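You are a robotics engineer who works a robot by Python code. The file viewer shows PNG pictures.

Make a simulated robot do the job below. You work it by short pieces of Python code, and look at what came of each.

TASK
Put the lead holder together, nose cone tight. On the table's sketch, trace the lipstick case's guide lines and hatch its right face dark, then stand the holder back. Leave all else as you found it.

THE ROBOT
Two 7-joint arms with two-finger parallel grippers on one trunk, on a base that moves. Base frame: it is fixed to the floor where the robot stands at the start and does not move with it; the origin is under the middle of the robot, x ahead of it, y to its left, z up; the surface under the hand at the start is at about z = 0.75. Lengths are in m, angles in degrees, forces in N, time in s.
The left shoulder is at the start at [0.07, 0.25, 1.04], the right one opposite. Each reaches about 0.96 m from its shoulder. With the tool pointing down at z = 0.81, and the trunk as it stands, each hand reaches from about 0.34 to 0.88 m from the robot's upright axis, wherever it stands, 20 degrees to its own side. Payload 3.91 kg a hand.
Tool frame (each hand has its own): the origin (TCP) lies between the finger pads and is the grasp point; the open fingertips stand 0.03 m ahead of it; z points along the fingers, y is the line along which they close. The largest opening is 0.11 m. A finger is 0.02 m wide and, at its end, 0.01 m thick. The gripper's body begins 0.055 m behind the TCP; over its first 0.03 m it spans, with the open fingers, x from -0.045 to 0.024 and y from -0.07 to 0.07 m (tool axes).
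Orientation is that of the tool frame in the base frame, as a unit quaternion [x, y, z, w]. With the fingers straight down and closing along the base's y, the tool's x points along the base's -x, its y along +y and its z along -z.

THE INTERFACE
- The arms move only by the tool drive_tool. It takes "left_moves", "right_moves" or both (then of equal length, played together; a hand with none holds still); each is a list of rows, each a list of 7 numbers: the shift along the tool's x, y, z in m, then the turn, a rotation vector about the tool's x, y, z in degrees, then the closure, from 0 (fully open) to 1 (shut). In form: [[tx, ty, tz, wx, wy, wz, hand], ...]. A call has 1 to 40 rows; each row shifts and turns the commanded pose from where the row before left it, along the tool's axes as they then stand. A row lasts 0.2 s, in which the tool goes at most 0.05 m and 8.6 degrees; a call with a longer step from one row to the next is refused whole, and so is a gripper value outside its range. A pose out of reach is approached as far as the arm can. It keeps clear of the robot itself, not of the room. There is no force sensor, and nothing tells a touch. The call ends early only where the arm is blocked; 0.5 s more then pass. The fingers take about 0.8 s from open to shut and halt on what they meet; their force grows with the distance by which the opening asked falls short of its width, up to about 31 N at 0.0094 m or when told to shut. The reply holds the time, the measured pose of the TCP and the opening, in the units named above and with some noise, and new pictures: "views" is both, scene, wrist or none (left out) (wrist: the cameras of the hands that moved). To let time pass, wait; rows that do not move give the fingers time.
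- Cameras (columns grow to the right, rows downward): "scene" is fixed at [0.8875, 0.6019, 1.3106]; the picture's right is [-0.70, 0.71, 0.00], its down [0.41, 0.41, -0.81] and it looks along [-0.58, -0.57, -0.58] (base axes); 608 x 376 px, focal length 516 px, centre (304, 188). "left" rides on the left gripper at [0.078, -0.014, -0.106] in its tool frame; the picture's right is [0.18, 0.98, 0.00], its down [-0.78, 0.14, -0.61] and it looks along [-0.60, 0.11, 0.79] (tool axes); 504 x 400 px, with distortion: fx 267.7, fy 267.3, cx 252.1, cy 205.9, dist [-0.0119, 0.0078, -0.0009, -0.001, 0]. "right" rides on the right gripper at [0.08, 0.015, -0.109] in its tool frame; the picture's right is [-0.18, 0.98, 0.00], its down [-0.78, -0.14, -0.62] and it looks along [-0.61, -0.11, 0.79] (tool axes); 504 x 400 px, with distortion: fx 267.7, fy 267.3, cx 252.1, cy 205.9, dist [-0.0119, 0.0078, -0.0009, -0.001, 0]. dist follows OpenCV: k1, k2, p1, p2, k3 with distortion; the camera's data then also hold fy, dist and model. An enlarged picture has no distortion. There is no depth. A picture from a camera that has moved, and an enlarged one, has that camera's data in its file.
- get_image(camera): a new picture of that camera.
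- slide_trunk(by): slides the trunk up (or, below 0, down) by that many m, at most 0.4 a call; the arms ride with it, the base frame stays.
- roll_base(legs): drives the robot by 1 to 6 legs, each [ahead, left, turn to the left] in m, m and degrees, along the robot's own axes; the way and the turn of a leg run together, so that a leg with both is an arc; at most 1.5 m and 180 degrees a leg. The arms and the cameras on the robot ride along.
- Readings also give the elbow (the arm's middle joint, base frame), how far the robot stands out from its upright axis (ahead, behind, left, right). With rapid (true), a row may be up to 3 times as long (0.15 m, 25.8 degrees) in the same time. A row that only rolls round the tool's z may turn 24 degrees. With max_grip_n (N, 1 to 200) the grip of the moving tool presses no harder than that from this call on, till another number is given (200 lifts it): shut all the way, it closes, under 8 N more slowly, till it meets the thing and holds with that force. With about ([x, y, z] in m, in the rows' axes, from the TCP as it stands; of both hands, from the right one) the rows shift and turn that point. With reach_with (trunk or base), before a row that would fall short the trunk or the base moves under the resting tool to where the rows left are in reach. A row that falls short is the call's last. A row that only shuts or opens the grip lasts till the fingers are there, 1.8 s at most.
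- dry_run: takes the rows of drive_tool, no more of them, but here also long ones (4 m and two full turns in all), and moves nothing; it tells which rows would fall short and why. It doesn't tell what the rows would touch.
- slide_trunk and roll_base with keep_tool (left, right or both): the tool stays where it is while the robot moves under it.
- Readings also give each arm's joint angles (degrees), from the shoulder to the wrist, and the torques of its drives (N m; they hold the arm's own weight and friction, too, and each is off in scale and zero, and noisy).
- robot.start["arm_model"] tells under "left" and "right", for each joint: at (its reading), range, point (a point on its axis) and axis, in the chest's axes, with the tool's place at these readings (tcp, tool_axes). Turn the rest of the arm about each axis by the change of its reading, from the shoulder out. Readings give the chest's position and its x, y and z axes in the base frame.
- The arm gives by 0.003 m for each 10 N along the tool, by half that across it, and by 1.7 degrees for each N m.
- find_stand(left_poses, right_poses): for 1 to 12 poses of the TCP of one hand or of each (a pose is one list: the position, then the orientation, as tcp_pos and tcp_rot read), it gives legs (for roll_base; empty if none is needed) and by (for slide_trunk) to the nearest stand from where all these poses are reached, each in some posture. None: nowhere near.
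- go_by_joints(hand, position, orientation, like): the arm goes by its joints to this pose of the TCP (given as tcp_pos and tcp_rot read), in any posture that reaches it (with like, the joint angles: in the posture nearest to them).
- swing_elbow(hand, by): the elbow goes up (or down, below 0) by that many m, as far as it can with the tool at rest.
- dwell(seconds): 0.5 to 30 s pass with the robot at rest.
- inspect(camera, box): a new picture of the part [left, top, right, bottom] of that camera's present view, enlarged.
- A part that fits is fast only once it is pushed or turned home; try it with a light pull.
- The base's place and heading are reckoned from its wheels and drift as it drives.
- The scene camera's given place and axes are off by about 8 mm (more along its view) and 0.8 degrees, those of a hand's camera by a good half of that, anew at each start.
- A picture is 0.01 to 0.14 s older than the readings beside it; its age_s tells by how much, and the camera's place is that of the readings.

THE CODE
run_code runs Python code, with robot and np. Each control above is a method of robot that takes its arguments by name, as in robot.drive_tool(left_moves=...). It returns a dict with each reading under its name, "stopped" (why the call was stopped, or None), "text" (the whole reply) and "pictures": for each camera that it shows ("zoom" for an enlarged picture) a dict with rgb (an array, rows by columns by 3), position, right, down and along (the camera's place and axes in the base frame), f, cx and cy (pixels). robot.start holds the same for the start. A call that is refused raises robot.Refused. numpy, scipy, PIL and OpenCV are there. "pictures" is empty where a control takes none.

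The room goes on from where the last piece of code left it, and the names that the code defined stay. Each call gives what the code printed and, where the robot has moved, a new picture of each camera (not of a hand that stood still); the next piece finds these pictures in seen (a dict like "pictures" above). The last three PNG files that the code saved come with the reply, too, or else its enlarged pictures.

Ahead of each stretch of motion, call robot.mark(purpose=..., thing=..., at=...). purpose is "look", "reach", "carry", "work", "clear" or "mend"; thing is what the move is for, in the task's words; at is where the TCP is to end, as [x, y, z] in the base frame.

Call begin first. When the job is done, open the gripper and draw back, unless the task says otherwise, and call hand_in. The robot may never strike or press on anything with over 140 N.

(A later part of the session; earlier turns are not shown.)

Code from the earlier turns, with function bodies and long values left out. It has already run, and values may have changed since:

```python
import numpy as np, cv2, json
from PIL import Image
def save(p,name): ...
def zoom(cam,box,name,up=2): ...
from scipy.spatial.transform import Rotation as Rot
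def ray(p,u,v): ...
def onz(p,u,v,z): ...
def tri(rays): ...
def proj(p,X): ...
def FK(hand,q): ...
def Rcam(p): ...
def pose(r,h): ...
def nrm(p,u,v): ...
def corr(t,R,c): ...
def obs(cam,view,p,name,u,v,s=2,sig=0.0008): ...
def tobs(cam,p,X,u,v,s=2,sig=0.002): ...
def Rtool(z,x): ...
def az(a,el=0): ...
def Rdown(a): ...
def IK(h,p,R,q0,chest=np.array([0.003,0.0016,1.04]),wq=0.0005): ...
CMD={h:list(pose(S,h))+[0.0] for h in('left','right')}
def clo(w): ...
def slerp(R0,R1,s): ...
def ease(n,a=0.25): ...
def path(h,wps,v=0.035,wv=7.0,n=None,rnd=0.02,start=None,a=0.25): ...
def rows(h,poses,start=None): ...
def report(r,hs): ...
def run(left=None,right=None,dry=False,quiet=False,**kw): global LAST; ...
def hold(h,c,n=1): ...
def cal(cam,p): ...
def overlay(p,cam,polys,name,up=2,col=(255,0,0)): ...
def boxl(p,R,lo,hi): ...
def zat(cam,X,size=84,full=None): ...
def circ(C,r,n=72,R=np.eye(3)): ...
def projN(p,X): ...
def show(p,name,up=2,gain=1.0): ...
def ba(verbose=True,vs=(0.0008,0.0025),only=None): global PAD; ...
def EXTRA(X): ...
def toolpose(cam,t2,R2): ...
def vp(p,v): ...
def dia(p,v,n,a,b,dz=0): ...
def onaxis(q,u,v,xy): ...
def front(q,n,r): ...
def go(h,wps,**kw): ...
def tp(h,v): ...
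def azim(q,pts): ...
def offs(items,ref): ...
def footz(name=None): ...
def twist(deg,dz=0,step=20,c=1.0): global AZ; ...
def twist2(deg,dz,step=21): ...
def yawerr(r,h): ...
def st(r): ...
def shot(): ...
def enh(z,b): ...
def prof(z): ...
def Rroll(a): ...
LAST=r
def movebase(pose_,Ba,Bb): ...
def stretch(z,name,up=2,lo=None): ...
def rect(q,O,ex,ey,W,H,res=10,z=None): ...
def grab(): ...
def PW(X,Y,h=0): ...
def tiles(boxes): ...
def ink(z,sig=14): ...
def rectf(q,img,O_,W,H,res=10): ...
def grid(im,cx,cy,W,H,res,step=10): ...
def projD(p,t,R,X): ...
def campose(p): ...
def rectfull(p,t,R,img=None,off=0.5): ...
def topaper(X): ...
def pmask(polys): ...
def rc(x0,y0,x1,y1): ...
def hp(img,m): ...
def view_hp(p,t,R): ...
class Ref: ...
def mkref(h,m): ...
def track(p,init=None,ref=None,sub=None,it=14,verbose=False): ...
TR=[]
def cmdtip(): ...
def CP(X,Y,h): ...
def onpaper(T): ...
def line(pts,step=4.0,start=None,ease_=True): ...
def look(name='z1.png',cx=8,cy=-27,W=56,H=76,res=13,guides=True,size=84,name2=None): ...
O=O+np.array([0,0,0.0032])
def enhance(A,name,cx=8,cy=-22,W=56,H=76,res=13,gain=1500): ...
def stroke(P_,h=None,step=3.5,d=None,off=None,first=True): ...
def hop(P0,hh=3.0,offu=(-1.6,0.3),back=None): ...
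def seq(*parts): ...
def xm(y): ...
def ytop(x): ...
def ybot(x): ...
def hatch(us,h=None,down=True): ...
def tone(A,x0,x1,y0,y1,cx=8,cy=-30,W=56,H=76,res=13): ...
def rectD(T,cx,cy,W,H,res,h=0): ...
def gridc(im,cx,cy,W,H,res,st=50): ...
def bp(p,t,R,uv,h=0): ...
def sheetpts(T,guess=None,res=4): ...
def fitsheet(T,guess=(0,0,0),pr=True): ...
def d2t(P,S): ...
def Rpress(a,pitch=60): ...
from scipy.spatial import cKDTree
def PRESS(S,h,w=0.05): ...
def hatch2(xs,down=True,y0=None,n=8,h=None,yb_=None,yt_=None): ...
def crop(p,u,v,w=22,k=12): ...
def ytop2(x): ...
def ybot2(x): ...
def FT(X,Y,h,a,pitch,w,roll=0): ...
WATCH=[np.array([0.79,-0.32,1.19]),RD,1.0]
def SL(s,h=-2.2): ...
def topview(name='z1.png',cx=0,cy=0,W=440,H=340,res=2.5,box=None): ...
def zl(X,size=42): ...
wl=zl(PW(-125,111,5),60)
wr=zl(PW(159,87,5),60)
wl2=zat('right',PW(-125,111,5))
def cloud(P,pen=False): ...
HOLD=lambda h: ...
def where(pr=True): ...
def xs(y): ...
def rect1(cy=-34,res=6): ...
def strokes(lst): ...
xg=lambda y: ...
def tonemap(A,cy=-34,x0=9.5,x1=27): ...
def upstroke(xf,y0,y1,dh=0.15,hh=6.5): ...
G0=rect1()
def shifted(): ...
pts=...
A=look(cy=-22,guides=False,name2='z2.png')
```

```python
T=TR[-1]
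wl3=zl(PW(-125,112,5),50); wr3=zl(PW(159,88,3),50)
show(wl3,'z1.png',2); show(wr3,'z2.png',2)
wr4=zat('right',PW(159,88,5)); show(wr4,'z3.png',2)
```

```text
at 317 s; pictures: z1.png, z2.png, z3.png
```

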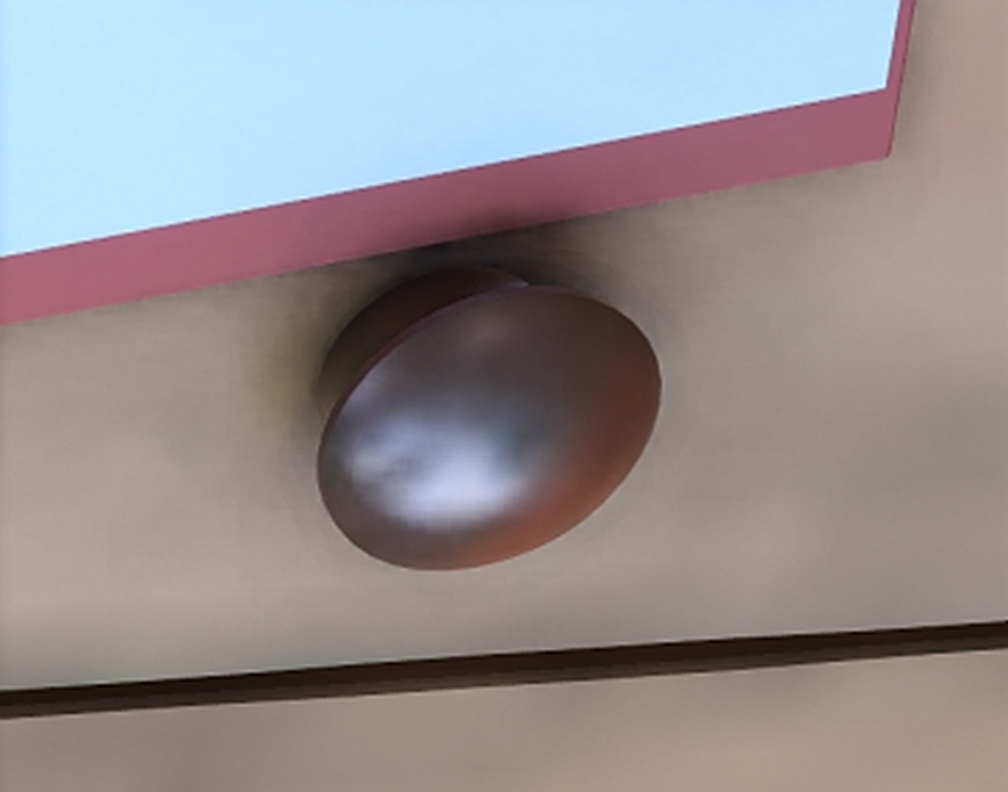

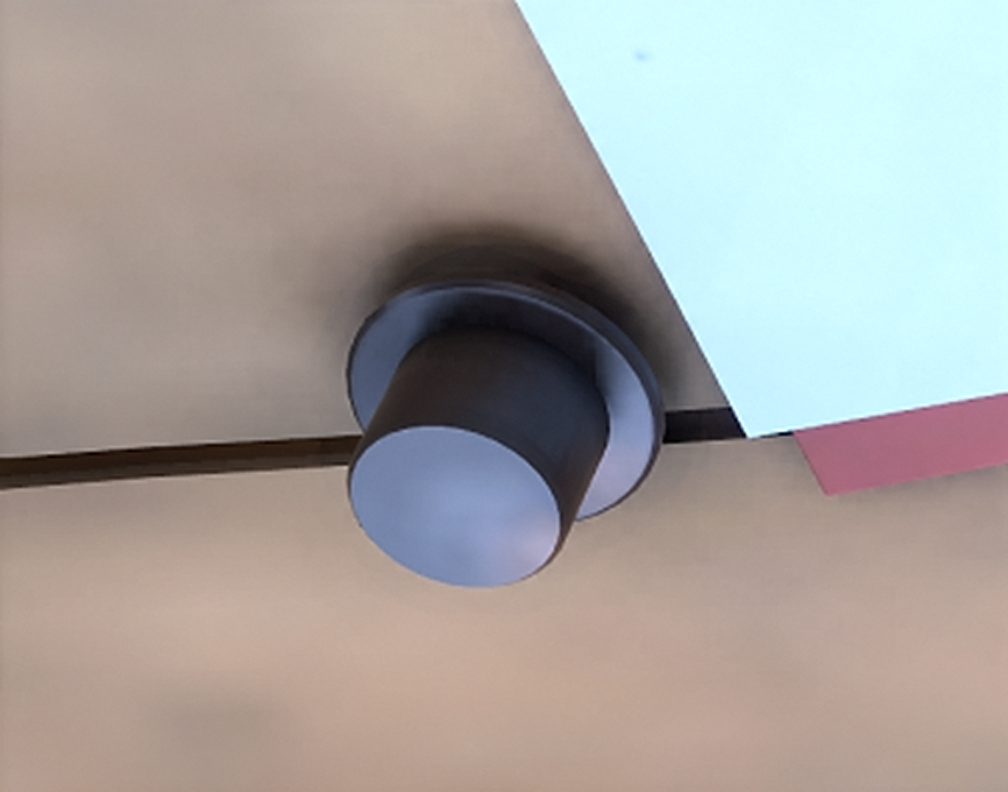

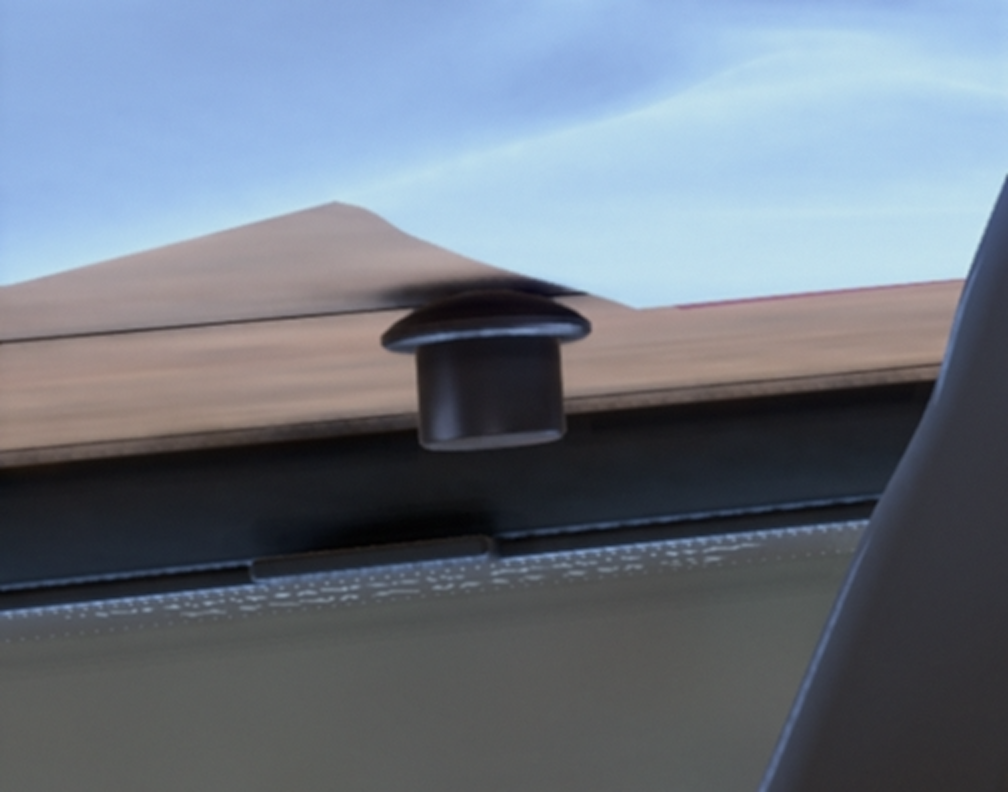

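```python
q4=cal('right',wr4)
for nm,rs in dict(Lrim=[ray(wl3,245,213),ray(cal('right',wl2),238.5,187.5)],Lrim2=[ray(wl3,245,213),ray(wl,252.5,206.5)],
                  Rend=[ray(wr3,227,253),ray(q4,246.5,220)],Rrim=[ray(wr3,253,203),ray(q4,243.5,168)],Rend2=[ray(wr3,227,253),ray(wr,248.5,216.5)]).items():
    X,e=tri(rs); print(nm,topaper(X).round(1),e)
X,e=tri([ray(wr3,227,253),ray(q4,246.5,220)]); D=(X-q4['position'])@q4['along']; s=1000*D/q4['f']/2
print('mm/px',s,'stem',146*s,'head',209*s,'height',152*s,'rim from end',104*s, 'off-axis',np.degrees(np.arccos(D/np.linalg.norm(X-q4['position']))))
```

```text
Lrim [-125.6  116.3    1.9] [np.float64(0.39), np.float64(0.39)]
Lrim2 [-124.7  113.9    4.7] [np.float64(0.26), np.float64(0.26)]
Rend [161.7  91.3   9.2] [np.float64(0.13), np.float64(0.13)]
Rrim [161.8  91.6  -1.4] [np.float64(0.06), np.float64(0.06)]
Rend2 [157.9  87.8  14.8] [np.float64(0.43), np.float64(0.43)]
mm/px 0.10015876088629627 stem 14.623179089399256 head 20.93318102523592 height 15.224131654717034 rim from end 10.416511132174811 off-axis 26.311054310372
at 317 s; pictures: none, as the robot has not moved
```

```python
pl=go('left',[CP(10,5,120),WATCH],v=0.045)
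hovL=FT(-124.7,113,17,36,49,.036)
pr_=[HOLD(-0.5),HOLD(2),HOLD(8)]
keep=list(CMD['right']); CMD['right']=pr_[-1]
pr_+=go('right',[FT(24,-80,40,30,47,.036)+[0.015],FT(-110,95,40,36,49,.036),hovL+[0.012]],v=0.03); CMD['right']=keep
n=max(len(pl),len(pr_)); print(len(pl),len(pr_),[round(1000*cKDTree(cloud(pl[min(i,len(pl)-1)],True)).query(cloud(pr_[min(i,len(pr_)-1)]))[0].min()) for i in range(n)])
rr=run(left=pl,right=pr_,dry=True)
if 'every row is in reach' in rr['text']:
    robot.mark(purpose='mend',thing='left paper weight',at=[float(x) for x in hovL[0]])
    r=run(left=pl,right=pr_)
    z=zat('right',PW(-124.7,114,4),150); show(z,'z1.png',2)
    q=cal('right',z); print(2*np.array(proj(q,PW(-124.7,114,4.6))))
    where(); topview('z2.png')
```

```text
10 19 [85, 99, 101, 99, 100, 106, 115, 117, 115, 101, 79, 58, 36, 17, 22, 32, 41, 47, 49]
19 rows; every row is in reach
left p [ 0.789  -0.3205  1.19  ] err mm [-1.  -0.5  0. ] deg [-0.11  0.01  0.28] w 0.0143 
   q [127.9, 28.5, -99.1, 74.2, 119.7, -107.7, 54.9] tau [23.66, -3.11, 8.97, -3.82, 0.08, 0.05, 0.0] elb [0.6065, -0.0232, 1.2602]
right p [ 0.9566 -0.2625  0.7994] err mm [-0.  -0.6  0.6] deg [-0.08 -0.12 -0.11] w 0.0359 
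   q [82.0, -18.4, -92.2, 34.8, 81.9, -42.7, 4.8] tau [26.69, -2.4, 6.66, -1.65, 0.1, 0.68, -0.03] elb [0.5568, -0.5532, 0.9863]
t 321.7 stopped None chest [0.1597, -0.341, 1.04]
[503.969  402.8283]
cmd [-109.1   -75.45  306.35] tip [-103.71  -74.01  300.15] d [ 5.39  1.44 -6.2 ] tilt [0.15 0.27 0.03] nom [-107.1  -76.8  305.3] 
  tau [23.66, -3.11, 8.97, -3.82, 0.08, 0.05, 0.0] rot [0.063, 0.998, -0.001, 0.0]
at 322 s; pictures: scene, right, left, z1.png, z2.png
```

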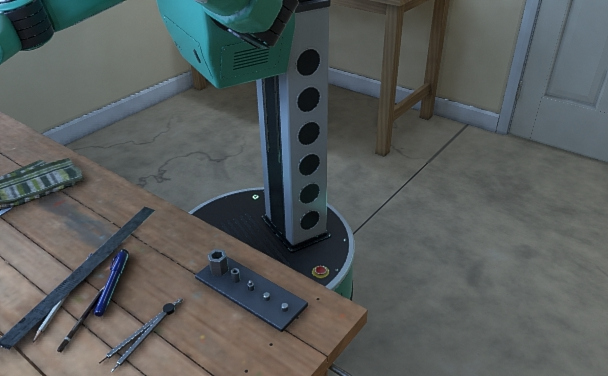

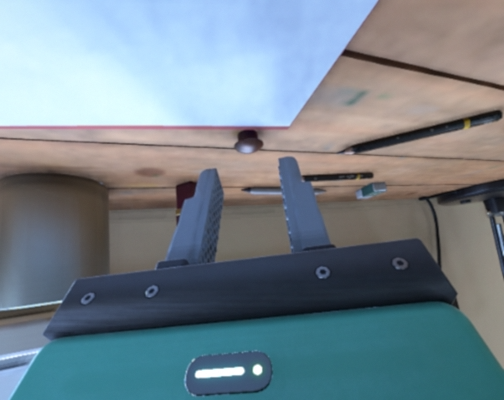

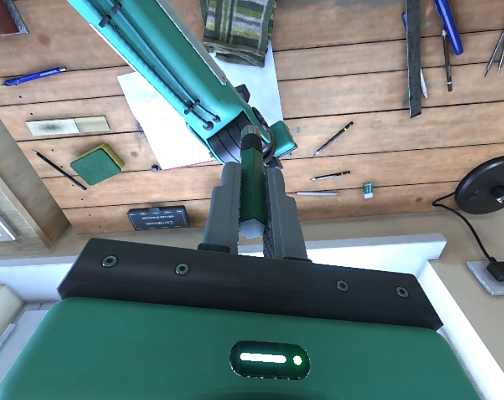

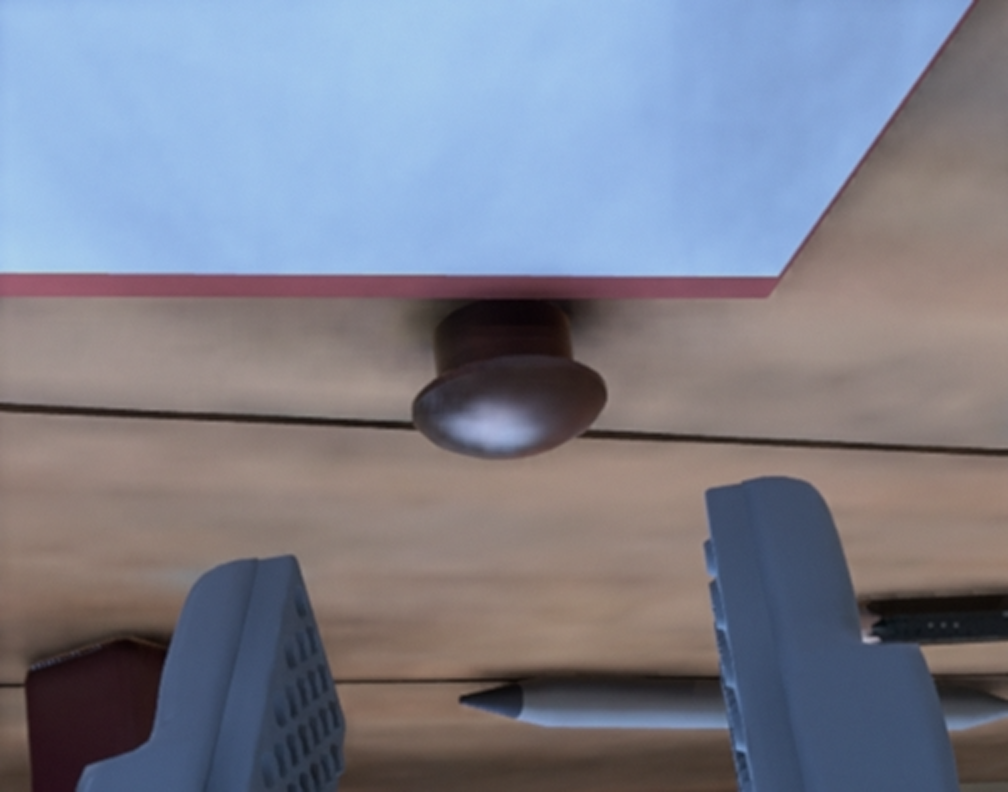

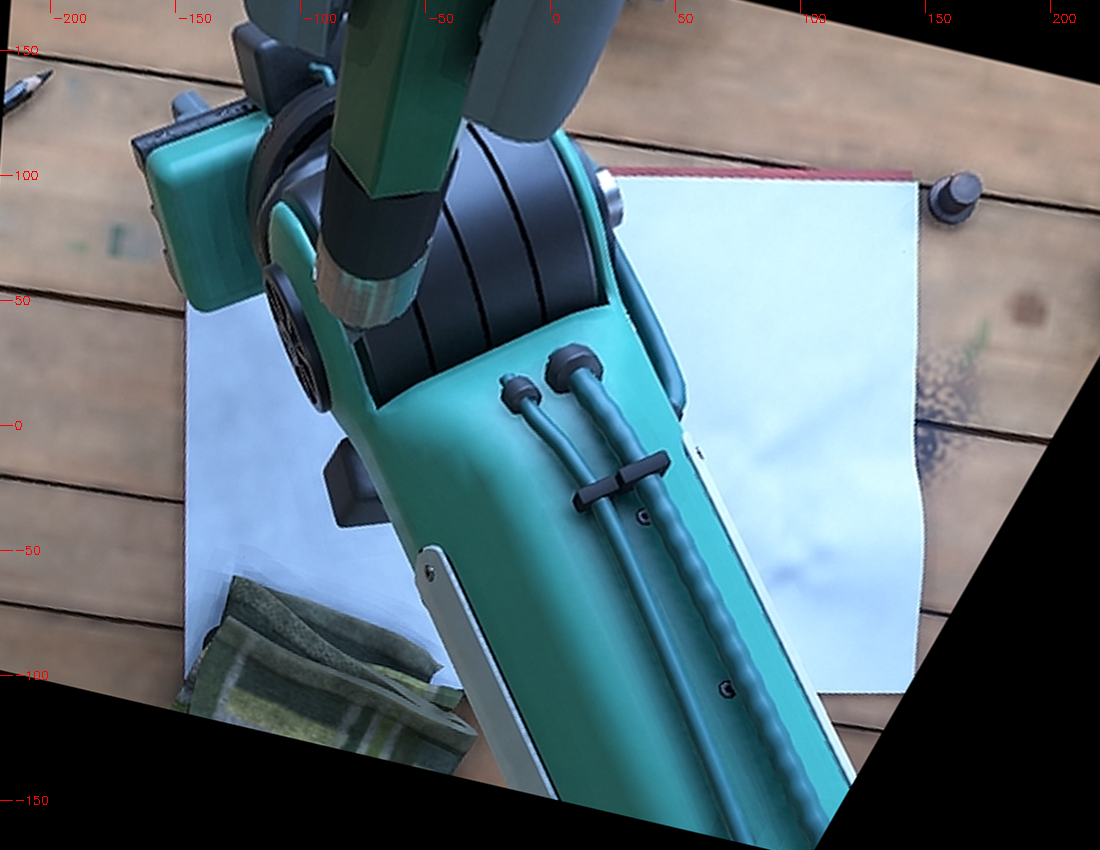

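```python
g=FT(-125.2,113,-0.8,36,49,.036)
robot.mark(purpose='mend',thing='left paper weight',at=[float(x) for x in g[0]])
r=run(right=go('right',[g],v=0.006),quiet=True)
r=run(right=hold('right',1.0),max_grip_n=10)
z=zat('right',PW(-124.7,114,4),110); show(z,'z1.png',2)
```

```text
right p [ 0.9564 -0.2628  0.7818] err mm [-0.1 -1.4  0.8] deg [ 0.03  0.02 -0.16] w 0.018 
   q [80.3, -19.1, -92.0, 33.0, 81.5, -41.9, 3.5] tau [25.87, -2.71, 5.64, -1.44, 0.12, 0.66, -0.1] elb [0.5515, -0.5456, 0.9787]
t 324.6 stopped None chest [0.1596, -0.3409, 1.04]
at 325 s; pictures: scene, right, z1.png
```

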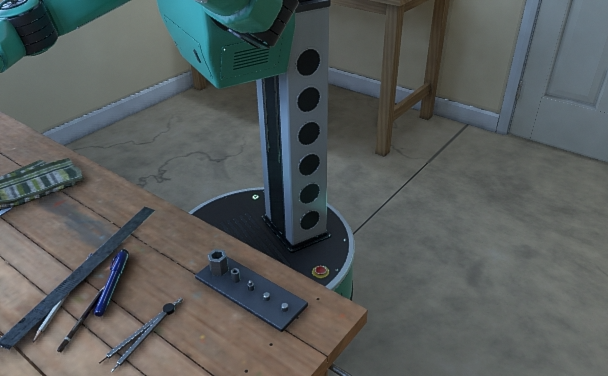

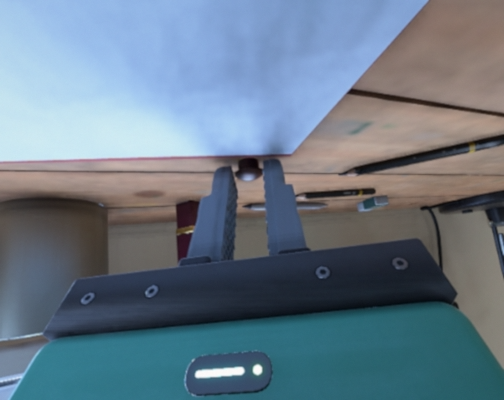

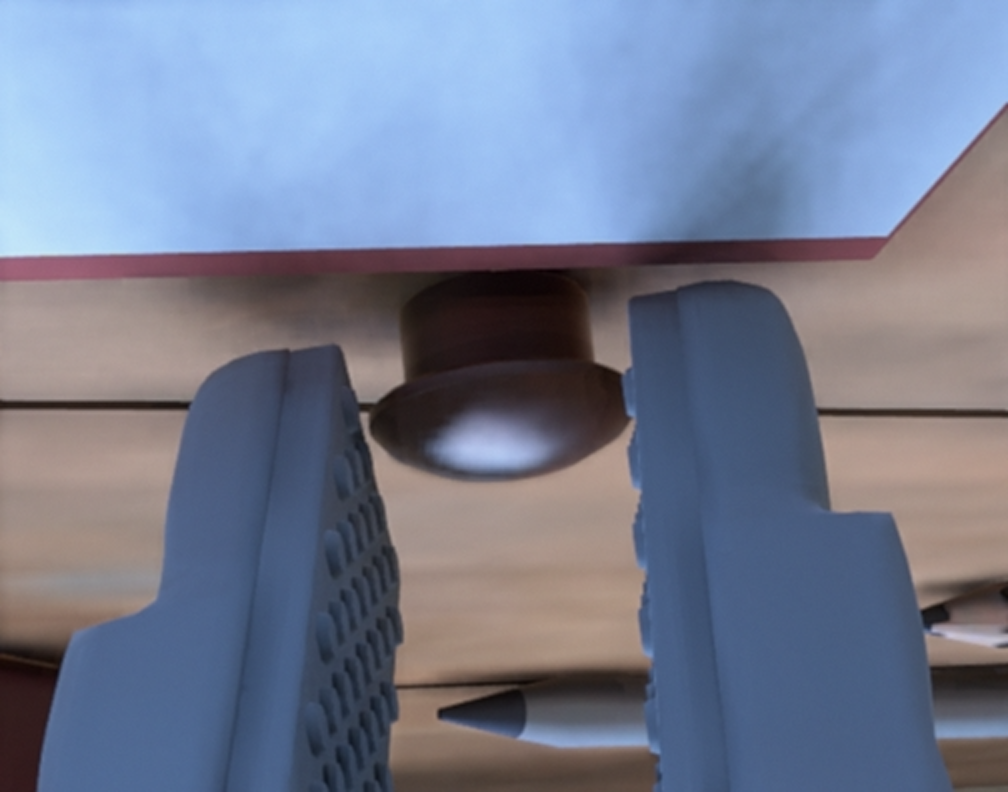

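```python
def FC(*a,**k):
    P=FT(*a,0.0,**k); P[2]=1.0; return P
tg=FC(-137.5,88.5,5.5,36,49)
robot.mark(purpose='mend',thing='left paper weight',at=[float(x) for x in tg[0]])
r=run(right=go('right',[FC(-125.2,113,13,36,49),FC(-137.5,88.5,14,36,49),tg],v=0.008))
z=zat('right',PW(-137.5,89,9),110); show(z,'z1.png',2)
```

```text
right p [ 0.929 -0.257  0.786] err mm [-0.5 -0.7 -1.3] deg [-0.12  0.13 -0.22] w 0.0179 
   q [82.8, -14.5, -96.8, 45.6, 78.2, -41.5, 15.5] tau [26.3, -2.23, 7.11, -2.28, -0.03, 0.79, 0.01] elb [0.5522, -0.581, 0.9882]
t 326.5 stopped None chest [0.1589, -0.3417, 1.0379]
at 327 s; pictures: scene, right, z1.png
```

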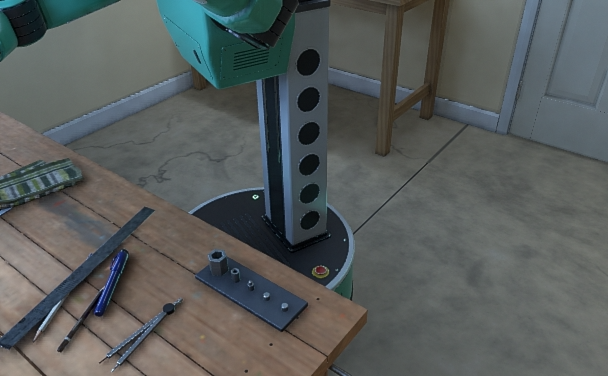

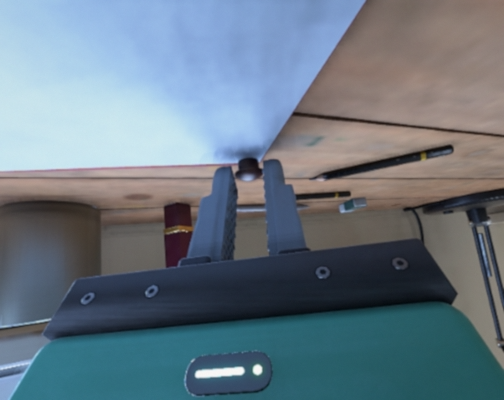

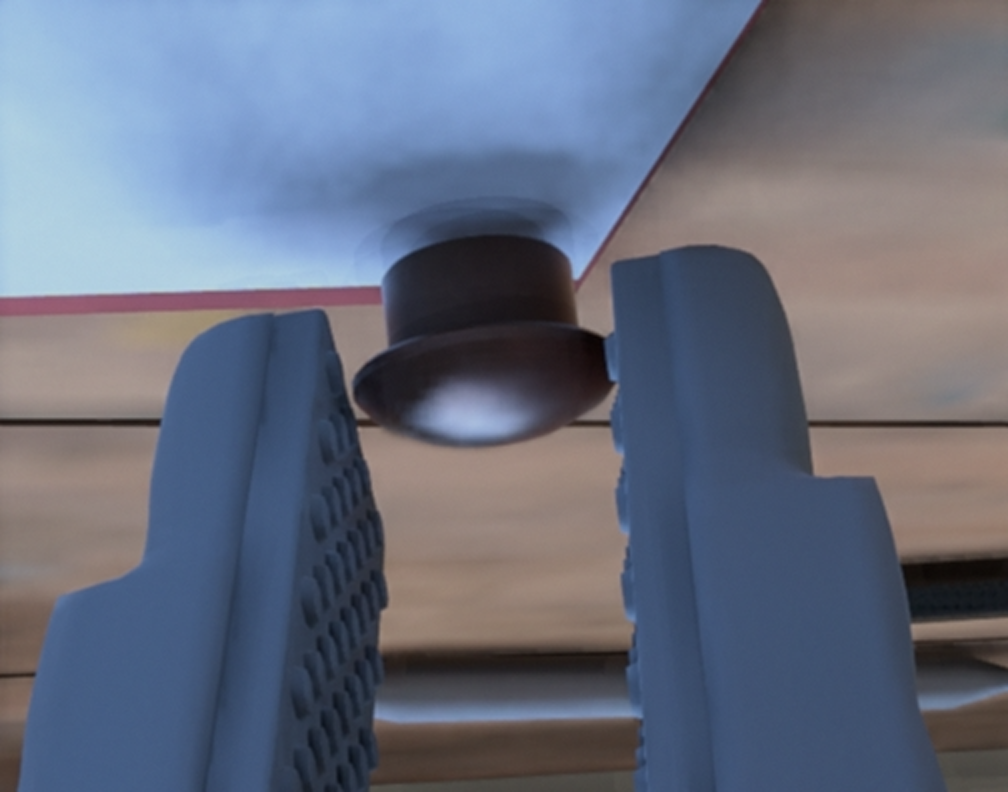

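```python
r=run(right=[FC(-137.5,88.5,4.2,36,49),FC(-137.5,88.5,3.0,36,49)],quiet=True)
robot.mark(purpose='clear',thing='left paper weight',at=[float(x) for x in FT(-137.5,88.5,24,36,49,.034)[0]])
r=run(right=hold('right',clo(0.034))+[FT(-137.5,88.5,h,36,49,.034) for h in (5,11,18,23)],quiet=True)
z=zat('right',PW(-137.5,89,9),110); show(z,'z2.png',2)
hovR=FT(161.7,90.5,19,30,47,.030)
pr_=go('right',[FT(-60,88,28,35,48,.03),FT(140,88,30,30,47,.03),hovR+[0.015]],v=0.035)
Lc=cKDTree(cloud(CMD['left'],True)); print([round(1000*Lc.query(cloud(p_))[0].min()) for p_ in pr_])
rr=run(right=pr_,dry=True)
if 'every row is in reach' in rr['text']:
    robot.mark(purpose='mend',thing='right paper weight',at=[float(x) for x in hovR[0]])
    r=run(right=pr_)
    z=zat('right',PW(161.7,91.3,4),130); show(z,'z1.png',2)
    q=cal('right',z); print(2*np.array(proj(q,PW(161.7,91.3,9.2))),2*np.array(proj(q,PW(161.7,91.3,-1.4))),q['f'])
    where(); topview('z3.png')
```

```text
[31, 28, 47, 76, 103, 133, 163, 194, 225, 243, 253, 256]
12 rows; every row is in reach
right p [ 1.0117 -0.5431  0.8007] err mm [-0.3 -0.3  0.3] deg [-0.02  0.12  0.03] w 0.0295 
   q [80.8, 4.3, -85.1, 37.8, 91.9, -43.3, -16.0] tau [29.76, -2.43, 6.67, -1.46, 0.47, 0.72, -0.15] elb [0.5399, -0.7091, 0.9787]
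t 332.4 stopped None chest [0.1587, -0.3429, 1.0398]
[510.4702 457.8921] [495.0695 333.6234] 1022.2
cmd [-109.1   -75.45  306.35] tip [-108.09  -76.33  294.61] d [  1.01  -0.88 -11.74] tilt [-0.54 -0.79 -0.2 ] nom [-107.4  -75.1  305. ] 
  tau [22.93, -3.45, 8.84, -4.37, 0.12, -0.03, -0.13] rot [0.063, 0.998, -0.001, 0.0]
at 332 s; pictures: scene, right, z2.png, z1.png, z3.png
```

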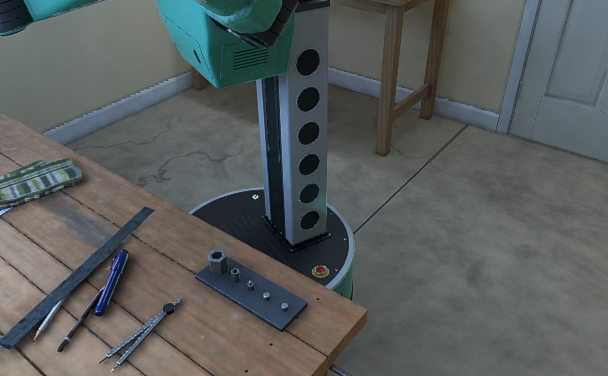

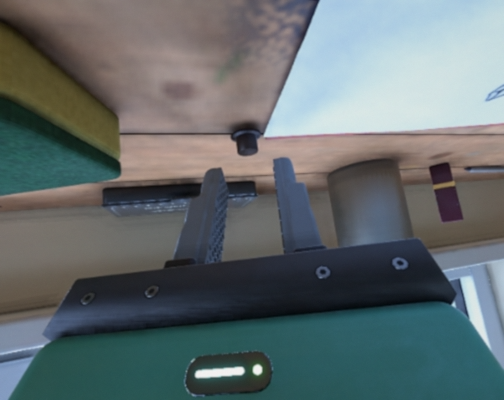

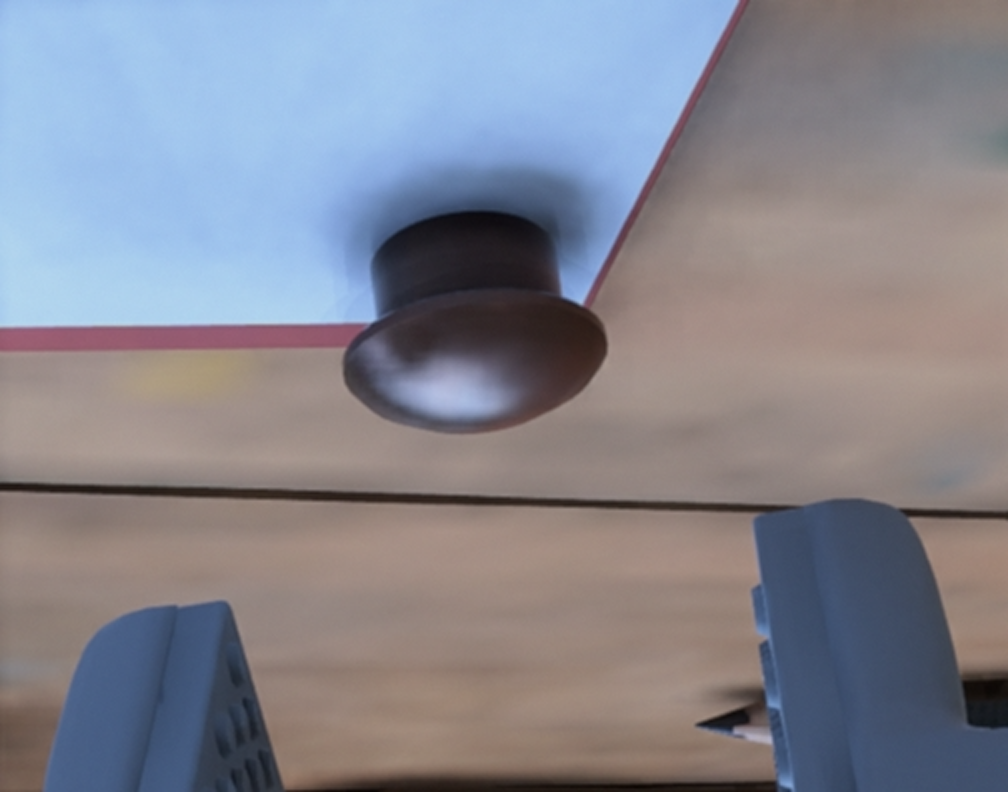

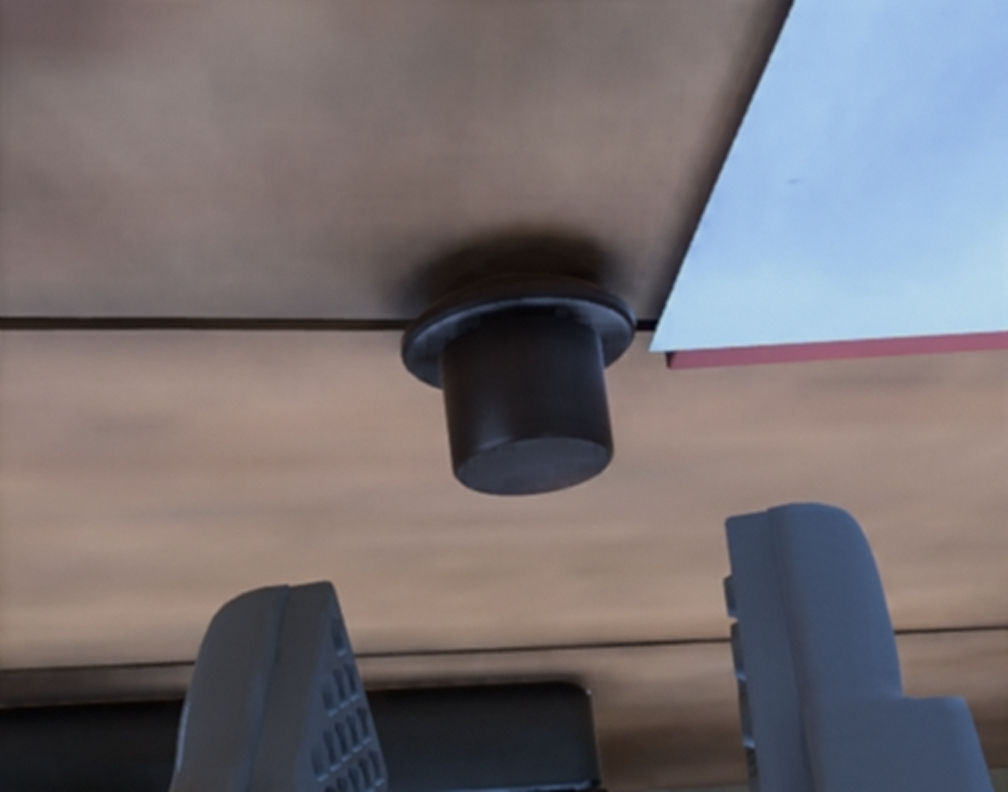

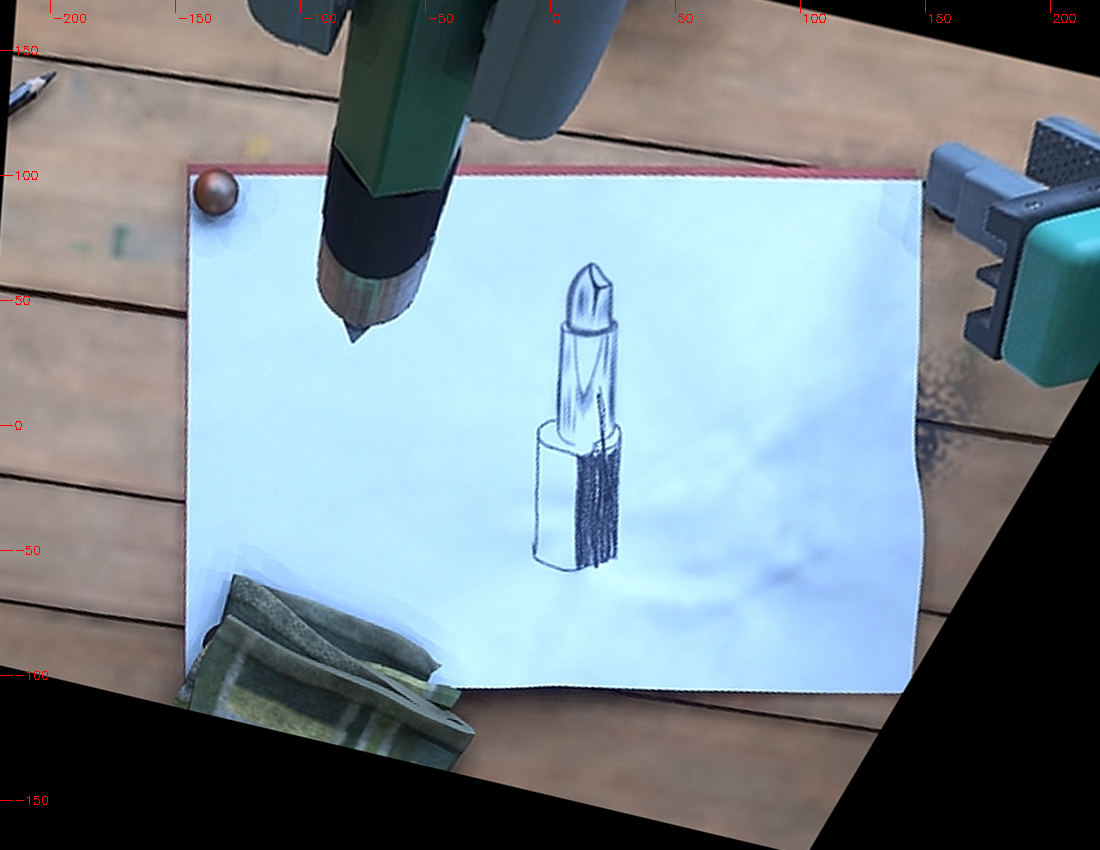

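```python
g=FT(159.7,91.3,2.8,30,47,.030)
robot.mark(purpose='mend',thing='right paper weight',at=[float(x) for x in g[0]])
r=run(right=go('right',[g],v=0.006),quiet=True)
r=run(right=hold('right',1.0),max_grip_n=10)
z=zat('right',PW(160,91,4),110); show(z,'z1.png',2)
```

```text
right p [ 1.01   -0.5413  0.7847] err mm [-2.2 -0.6  0.5] deg [-0.05  0.07  0.16] w 0.0123 
   q [79.4, 3.6, -84.7, 36.7, 91.3, -42.2, -17.0] tau [29.49, -1.06, 6.21, -0.67, 0.21, 0.76, -0.03] elb [0.5374, -0.7031, 0.9676]
t 335.3 stopped None chest [0.1587, -0.343, 1.0398]
at 335 s; pictures: scene, right, z1.png
```

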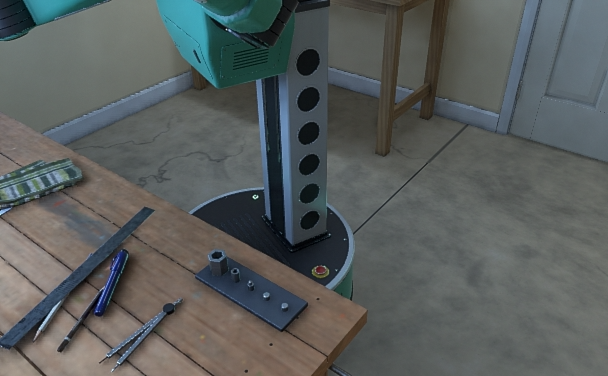

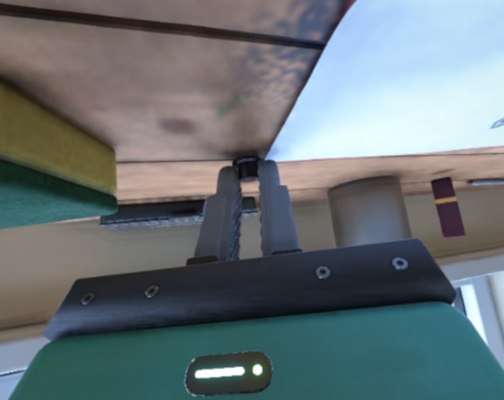

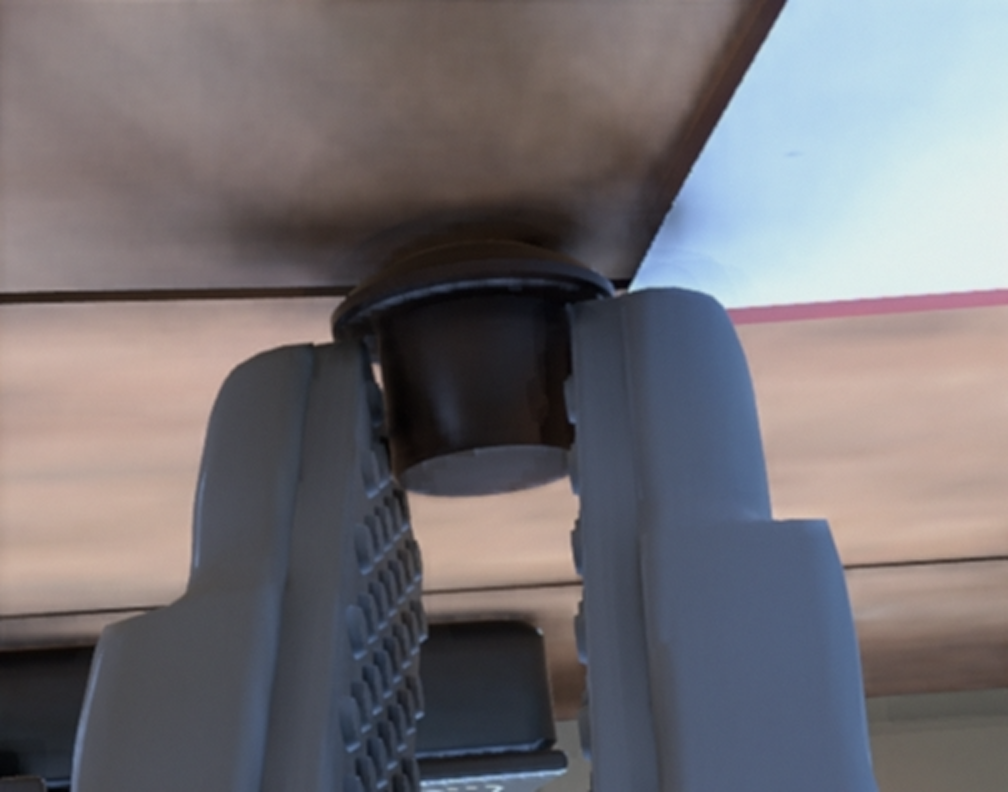

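```python
Rg=CMD['right'][1]; pg=np.array(LAST['right_tcp_pos'])
a_t=Rg.T@np.array([0,0,1.]); rim_t=Rg.T@(PW(160,90.5,-1.0)-CMD['right'][0]); print('stem dir',a_t,'rim centre',rim_t)
T=dict(p=robot.get_image(camera='left')['pictures']['left']); T['t'],T['R']=campose(T['p'])
Image.fromarray(gridc(rectD(T,100,-60,600,460,1.8,-6),100,-60,600,460,1.8)).save('z1.png')
Image.fromarray(gridc(rectD(TR[30],100,-60,600,460,1.8,-6),100,-60,600,460,1.8)).save('z2.png')
print([ (i,t_['cmd'].round().tolist()) for i,t_ in enumerate(TR) if t_['cmd'][2]>200])
Rz180=np.diag([-1.,-1,1])
def TOP(a,pitch): return Rpress(a,pitch)@Rz180
def withrim(X,R,c=1.0,rt=None): return [X-R@(rim_t if rt is None else rt),R,c]
def rollpath(sgn,end,n=14):
    """lift, then draw back while rolling half a turn"""
    p0,R0,_=CMD['right']; out=[[p0+[0,0,d],R0,1.0] for d in (0.004,0.014,0.030)]
    e=ease(n,0.25); Rb=end[1]@Rz180
    for s in e:
        p=(p0+[0,0,0.03])*(1-s)+end[0]*s+np.array([0,0,0.035*np.sin(np.pi*s)**0.7])
        out.append([p,slerp(R0,Rb,s)@Rot.from_euler('z',sgn*180*s,degrees=True).as_matrix(),1.0])
    return out
SPOT=PW(60,-185,0)
end=withrim(SPOT+[0,0,0.04],TOP(20,36))
for sg in (1,-1): run(right=rollpath(sg,end,28),dry=True)
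```

```text
stem dir [-0.682   0.     -0.7314] rim centre [ 0.0112 -0.0001  0.0312]
[(34, [-109.0, -75.0, 306.0]), (35, [-109.0, -75.0, 306.0]), (36, [-109.0, -75.0, 306.0]), (56, [-109.0, -75.0, 306.0]), (57, [-109.0, -75.0, 306.0])]
31 rows; every row is in reach
31 rows; every row is in reach
at 335 s; pictures: scene, z1.png, z2.png
```

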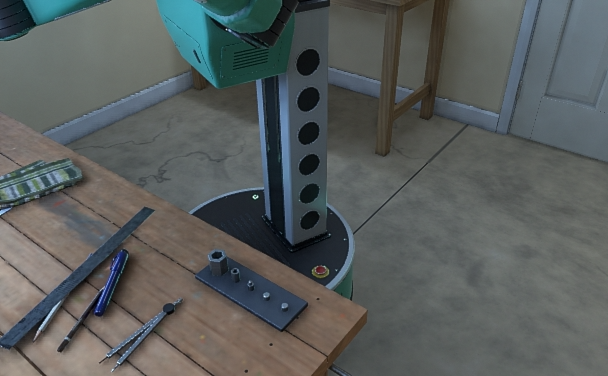

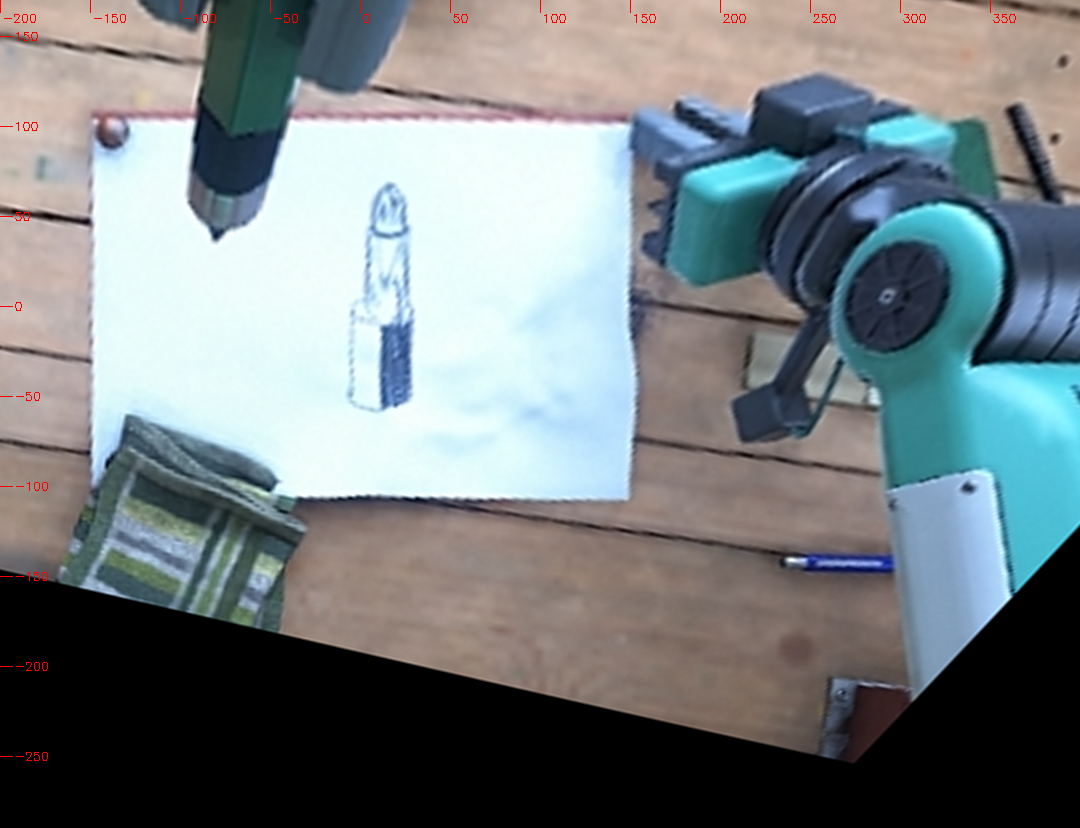

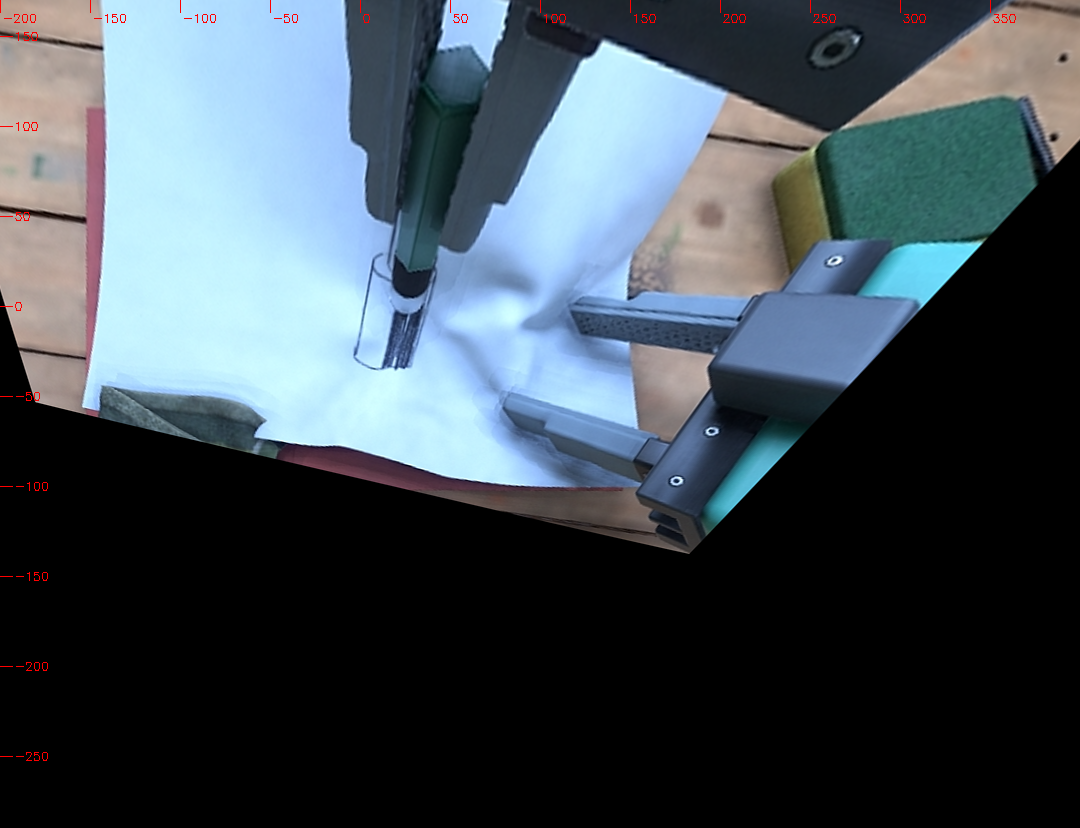

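```python
def CORN(X,Y,h,a,pitch,c):
    """camera on top, lower fingertip corner at (X,Y,h)"""
    R=TOP(a,pitch); return [PW(X,Y,h)-R@np.array([-0.01,0,0.03]),R,c]
end=CORN(90,-170,30,22,46,1.0)
ps=rollpath(-1,end,28)
keep=list(CMD['right']); CMD['right']=ps[-1]; ps+=go('right',[CORN(90,-170,-3.5,22,46,1.0)],v=0.009); CMD['right']=keep
print([round((cloud(p_)[:,2].min()-O[2])*1000) for p_ in ps])
Lc=cKDTree(cloud(CMD['left'],True)); print(min(round(1000*Lc.query(cloud(p_))[0].min()) for p_ in ps))
print(max(np.linalg.norm(r_[3:6]) for r_ in rows('right',ps)))
rr=run(right=ps,dry=True)
if 'every row is in reach' in rr['text']:
    robot.mark(purpose='mend',thing='right paper weight',at=[float(x) for x in ps[-1][0]])
    r=run(right=ps)
    z=zat('right',CMD['right'][0]+CMD['right'][1]@rim_t,110); show(z,'z1.png',2)
    z=zat('left',CMD['right'][0]+CMD['right'][1]@rim_t,84); show(z,'z2.png',2)
```

```text
[4, 14, 30, 32, 34, 37, 41, 44, 47, 50, 53, 55, 57, 59, 61, 62, 63, 62, 61, 59, 57, 55, 52, 49, 46, 43, 40, 37, 34, 31, 29, 25, 17, 9, 1, -4]
206
7.6003489297664215
36 rows; every row is in reach
right p [ 0.7415 -0.5432  0.7787] err mm [ 0.3  0.2 -1. ] deg [ 0.04 -0.18  0.15] w 0.0123 
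   q [98.6, 32.1, -120.0, 110.8, 39.6, -37.8, -106.9] tau [21.62, -0.98, 8.71, -2.77, -0.26, 0.27, -0.06] elb [0.4444, -0.8825, 1.0834]
t 343.5 stopped None chest [0.1585, -0.3438, 1.0385]
at 344 s; pictures: scene, right, z1.png, z2.png
```

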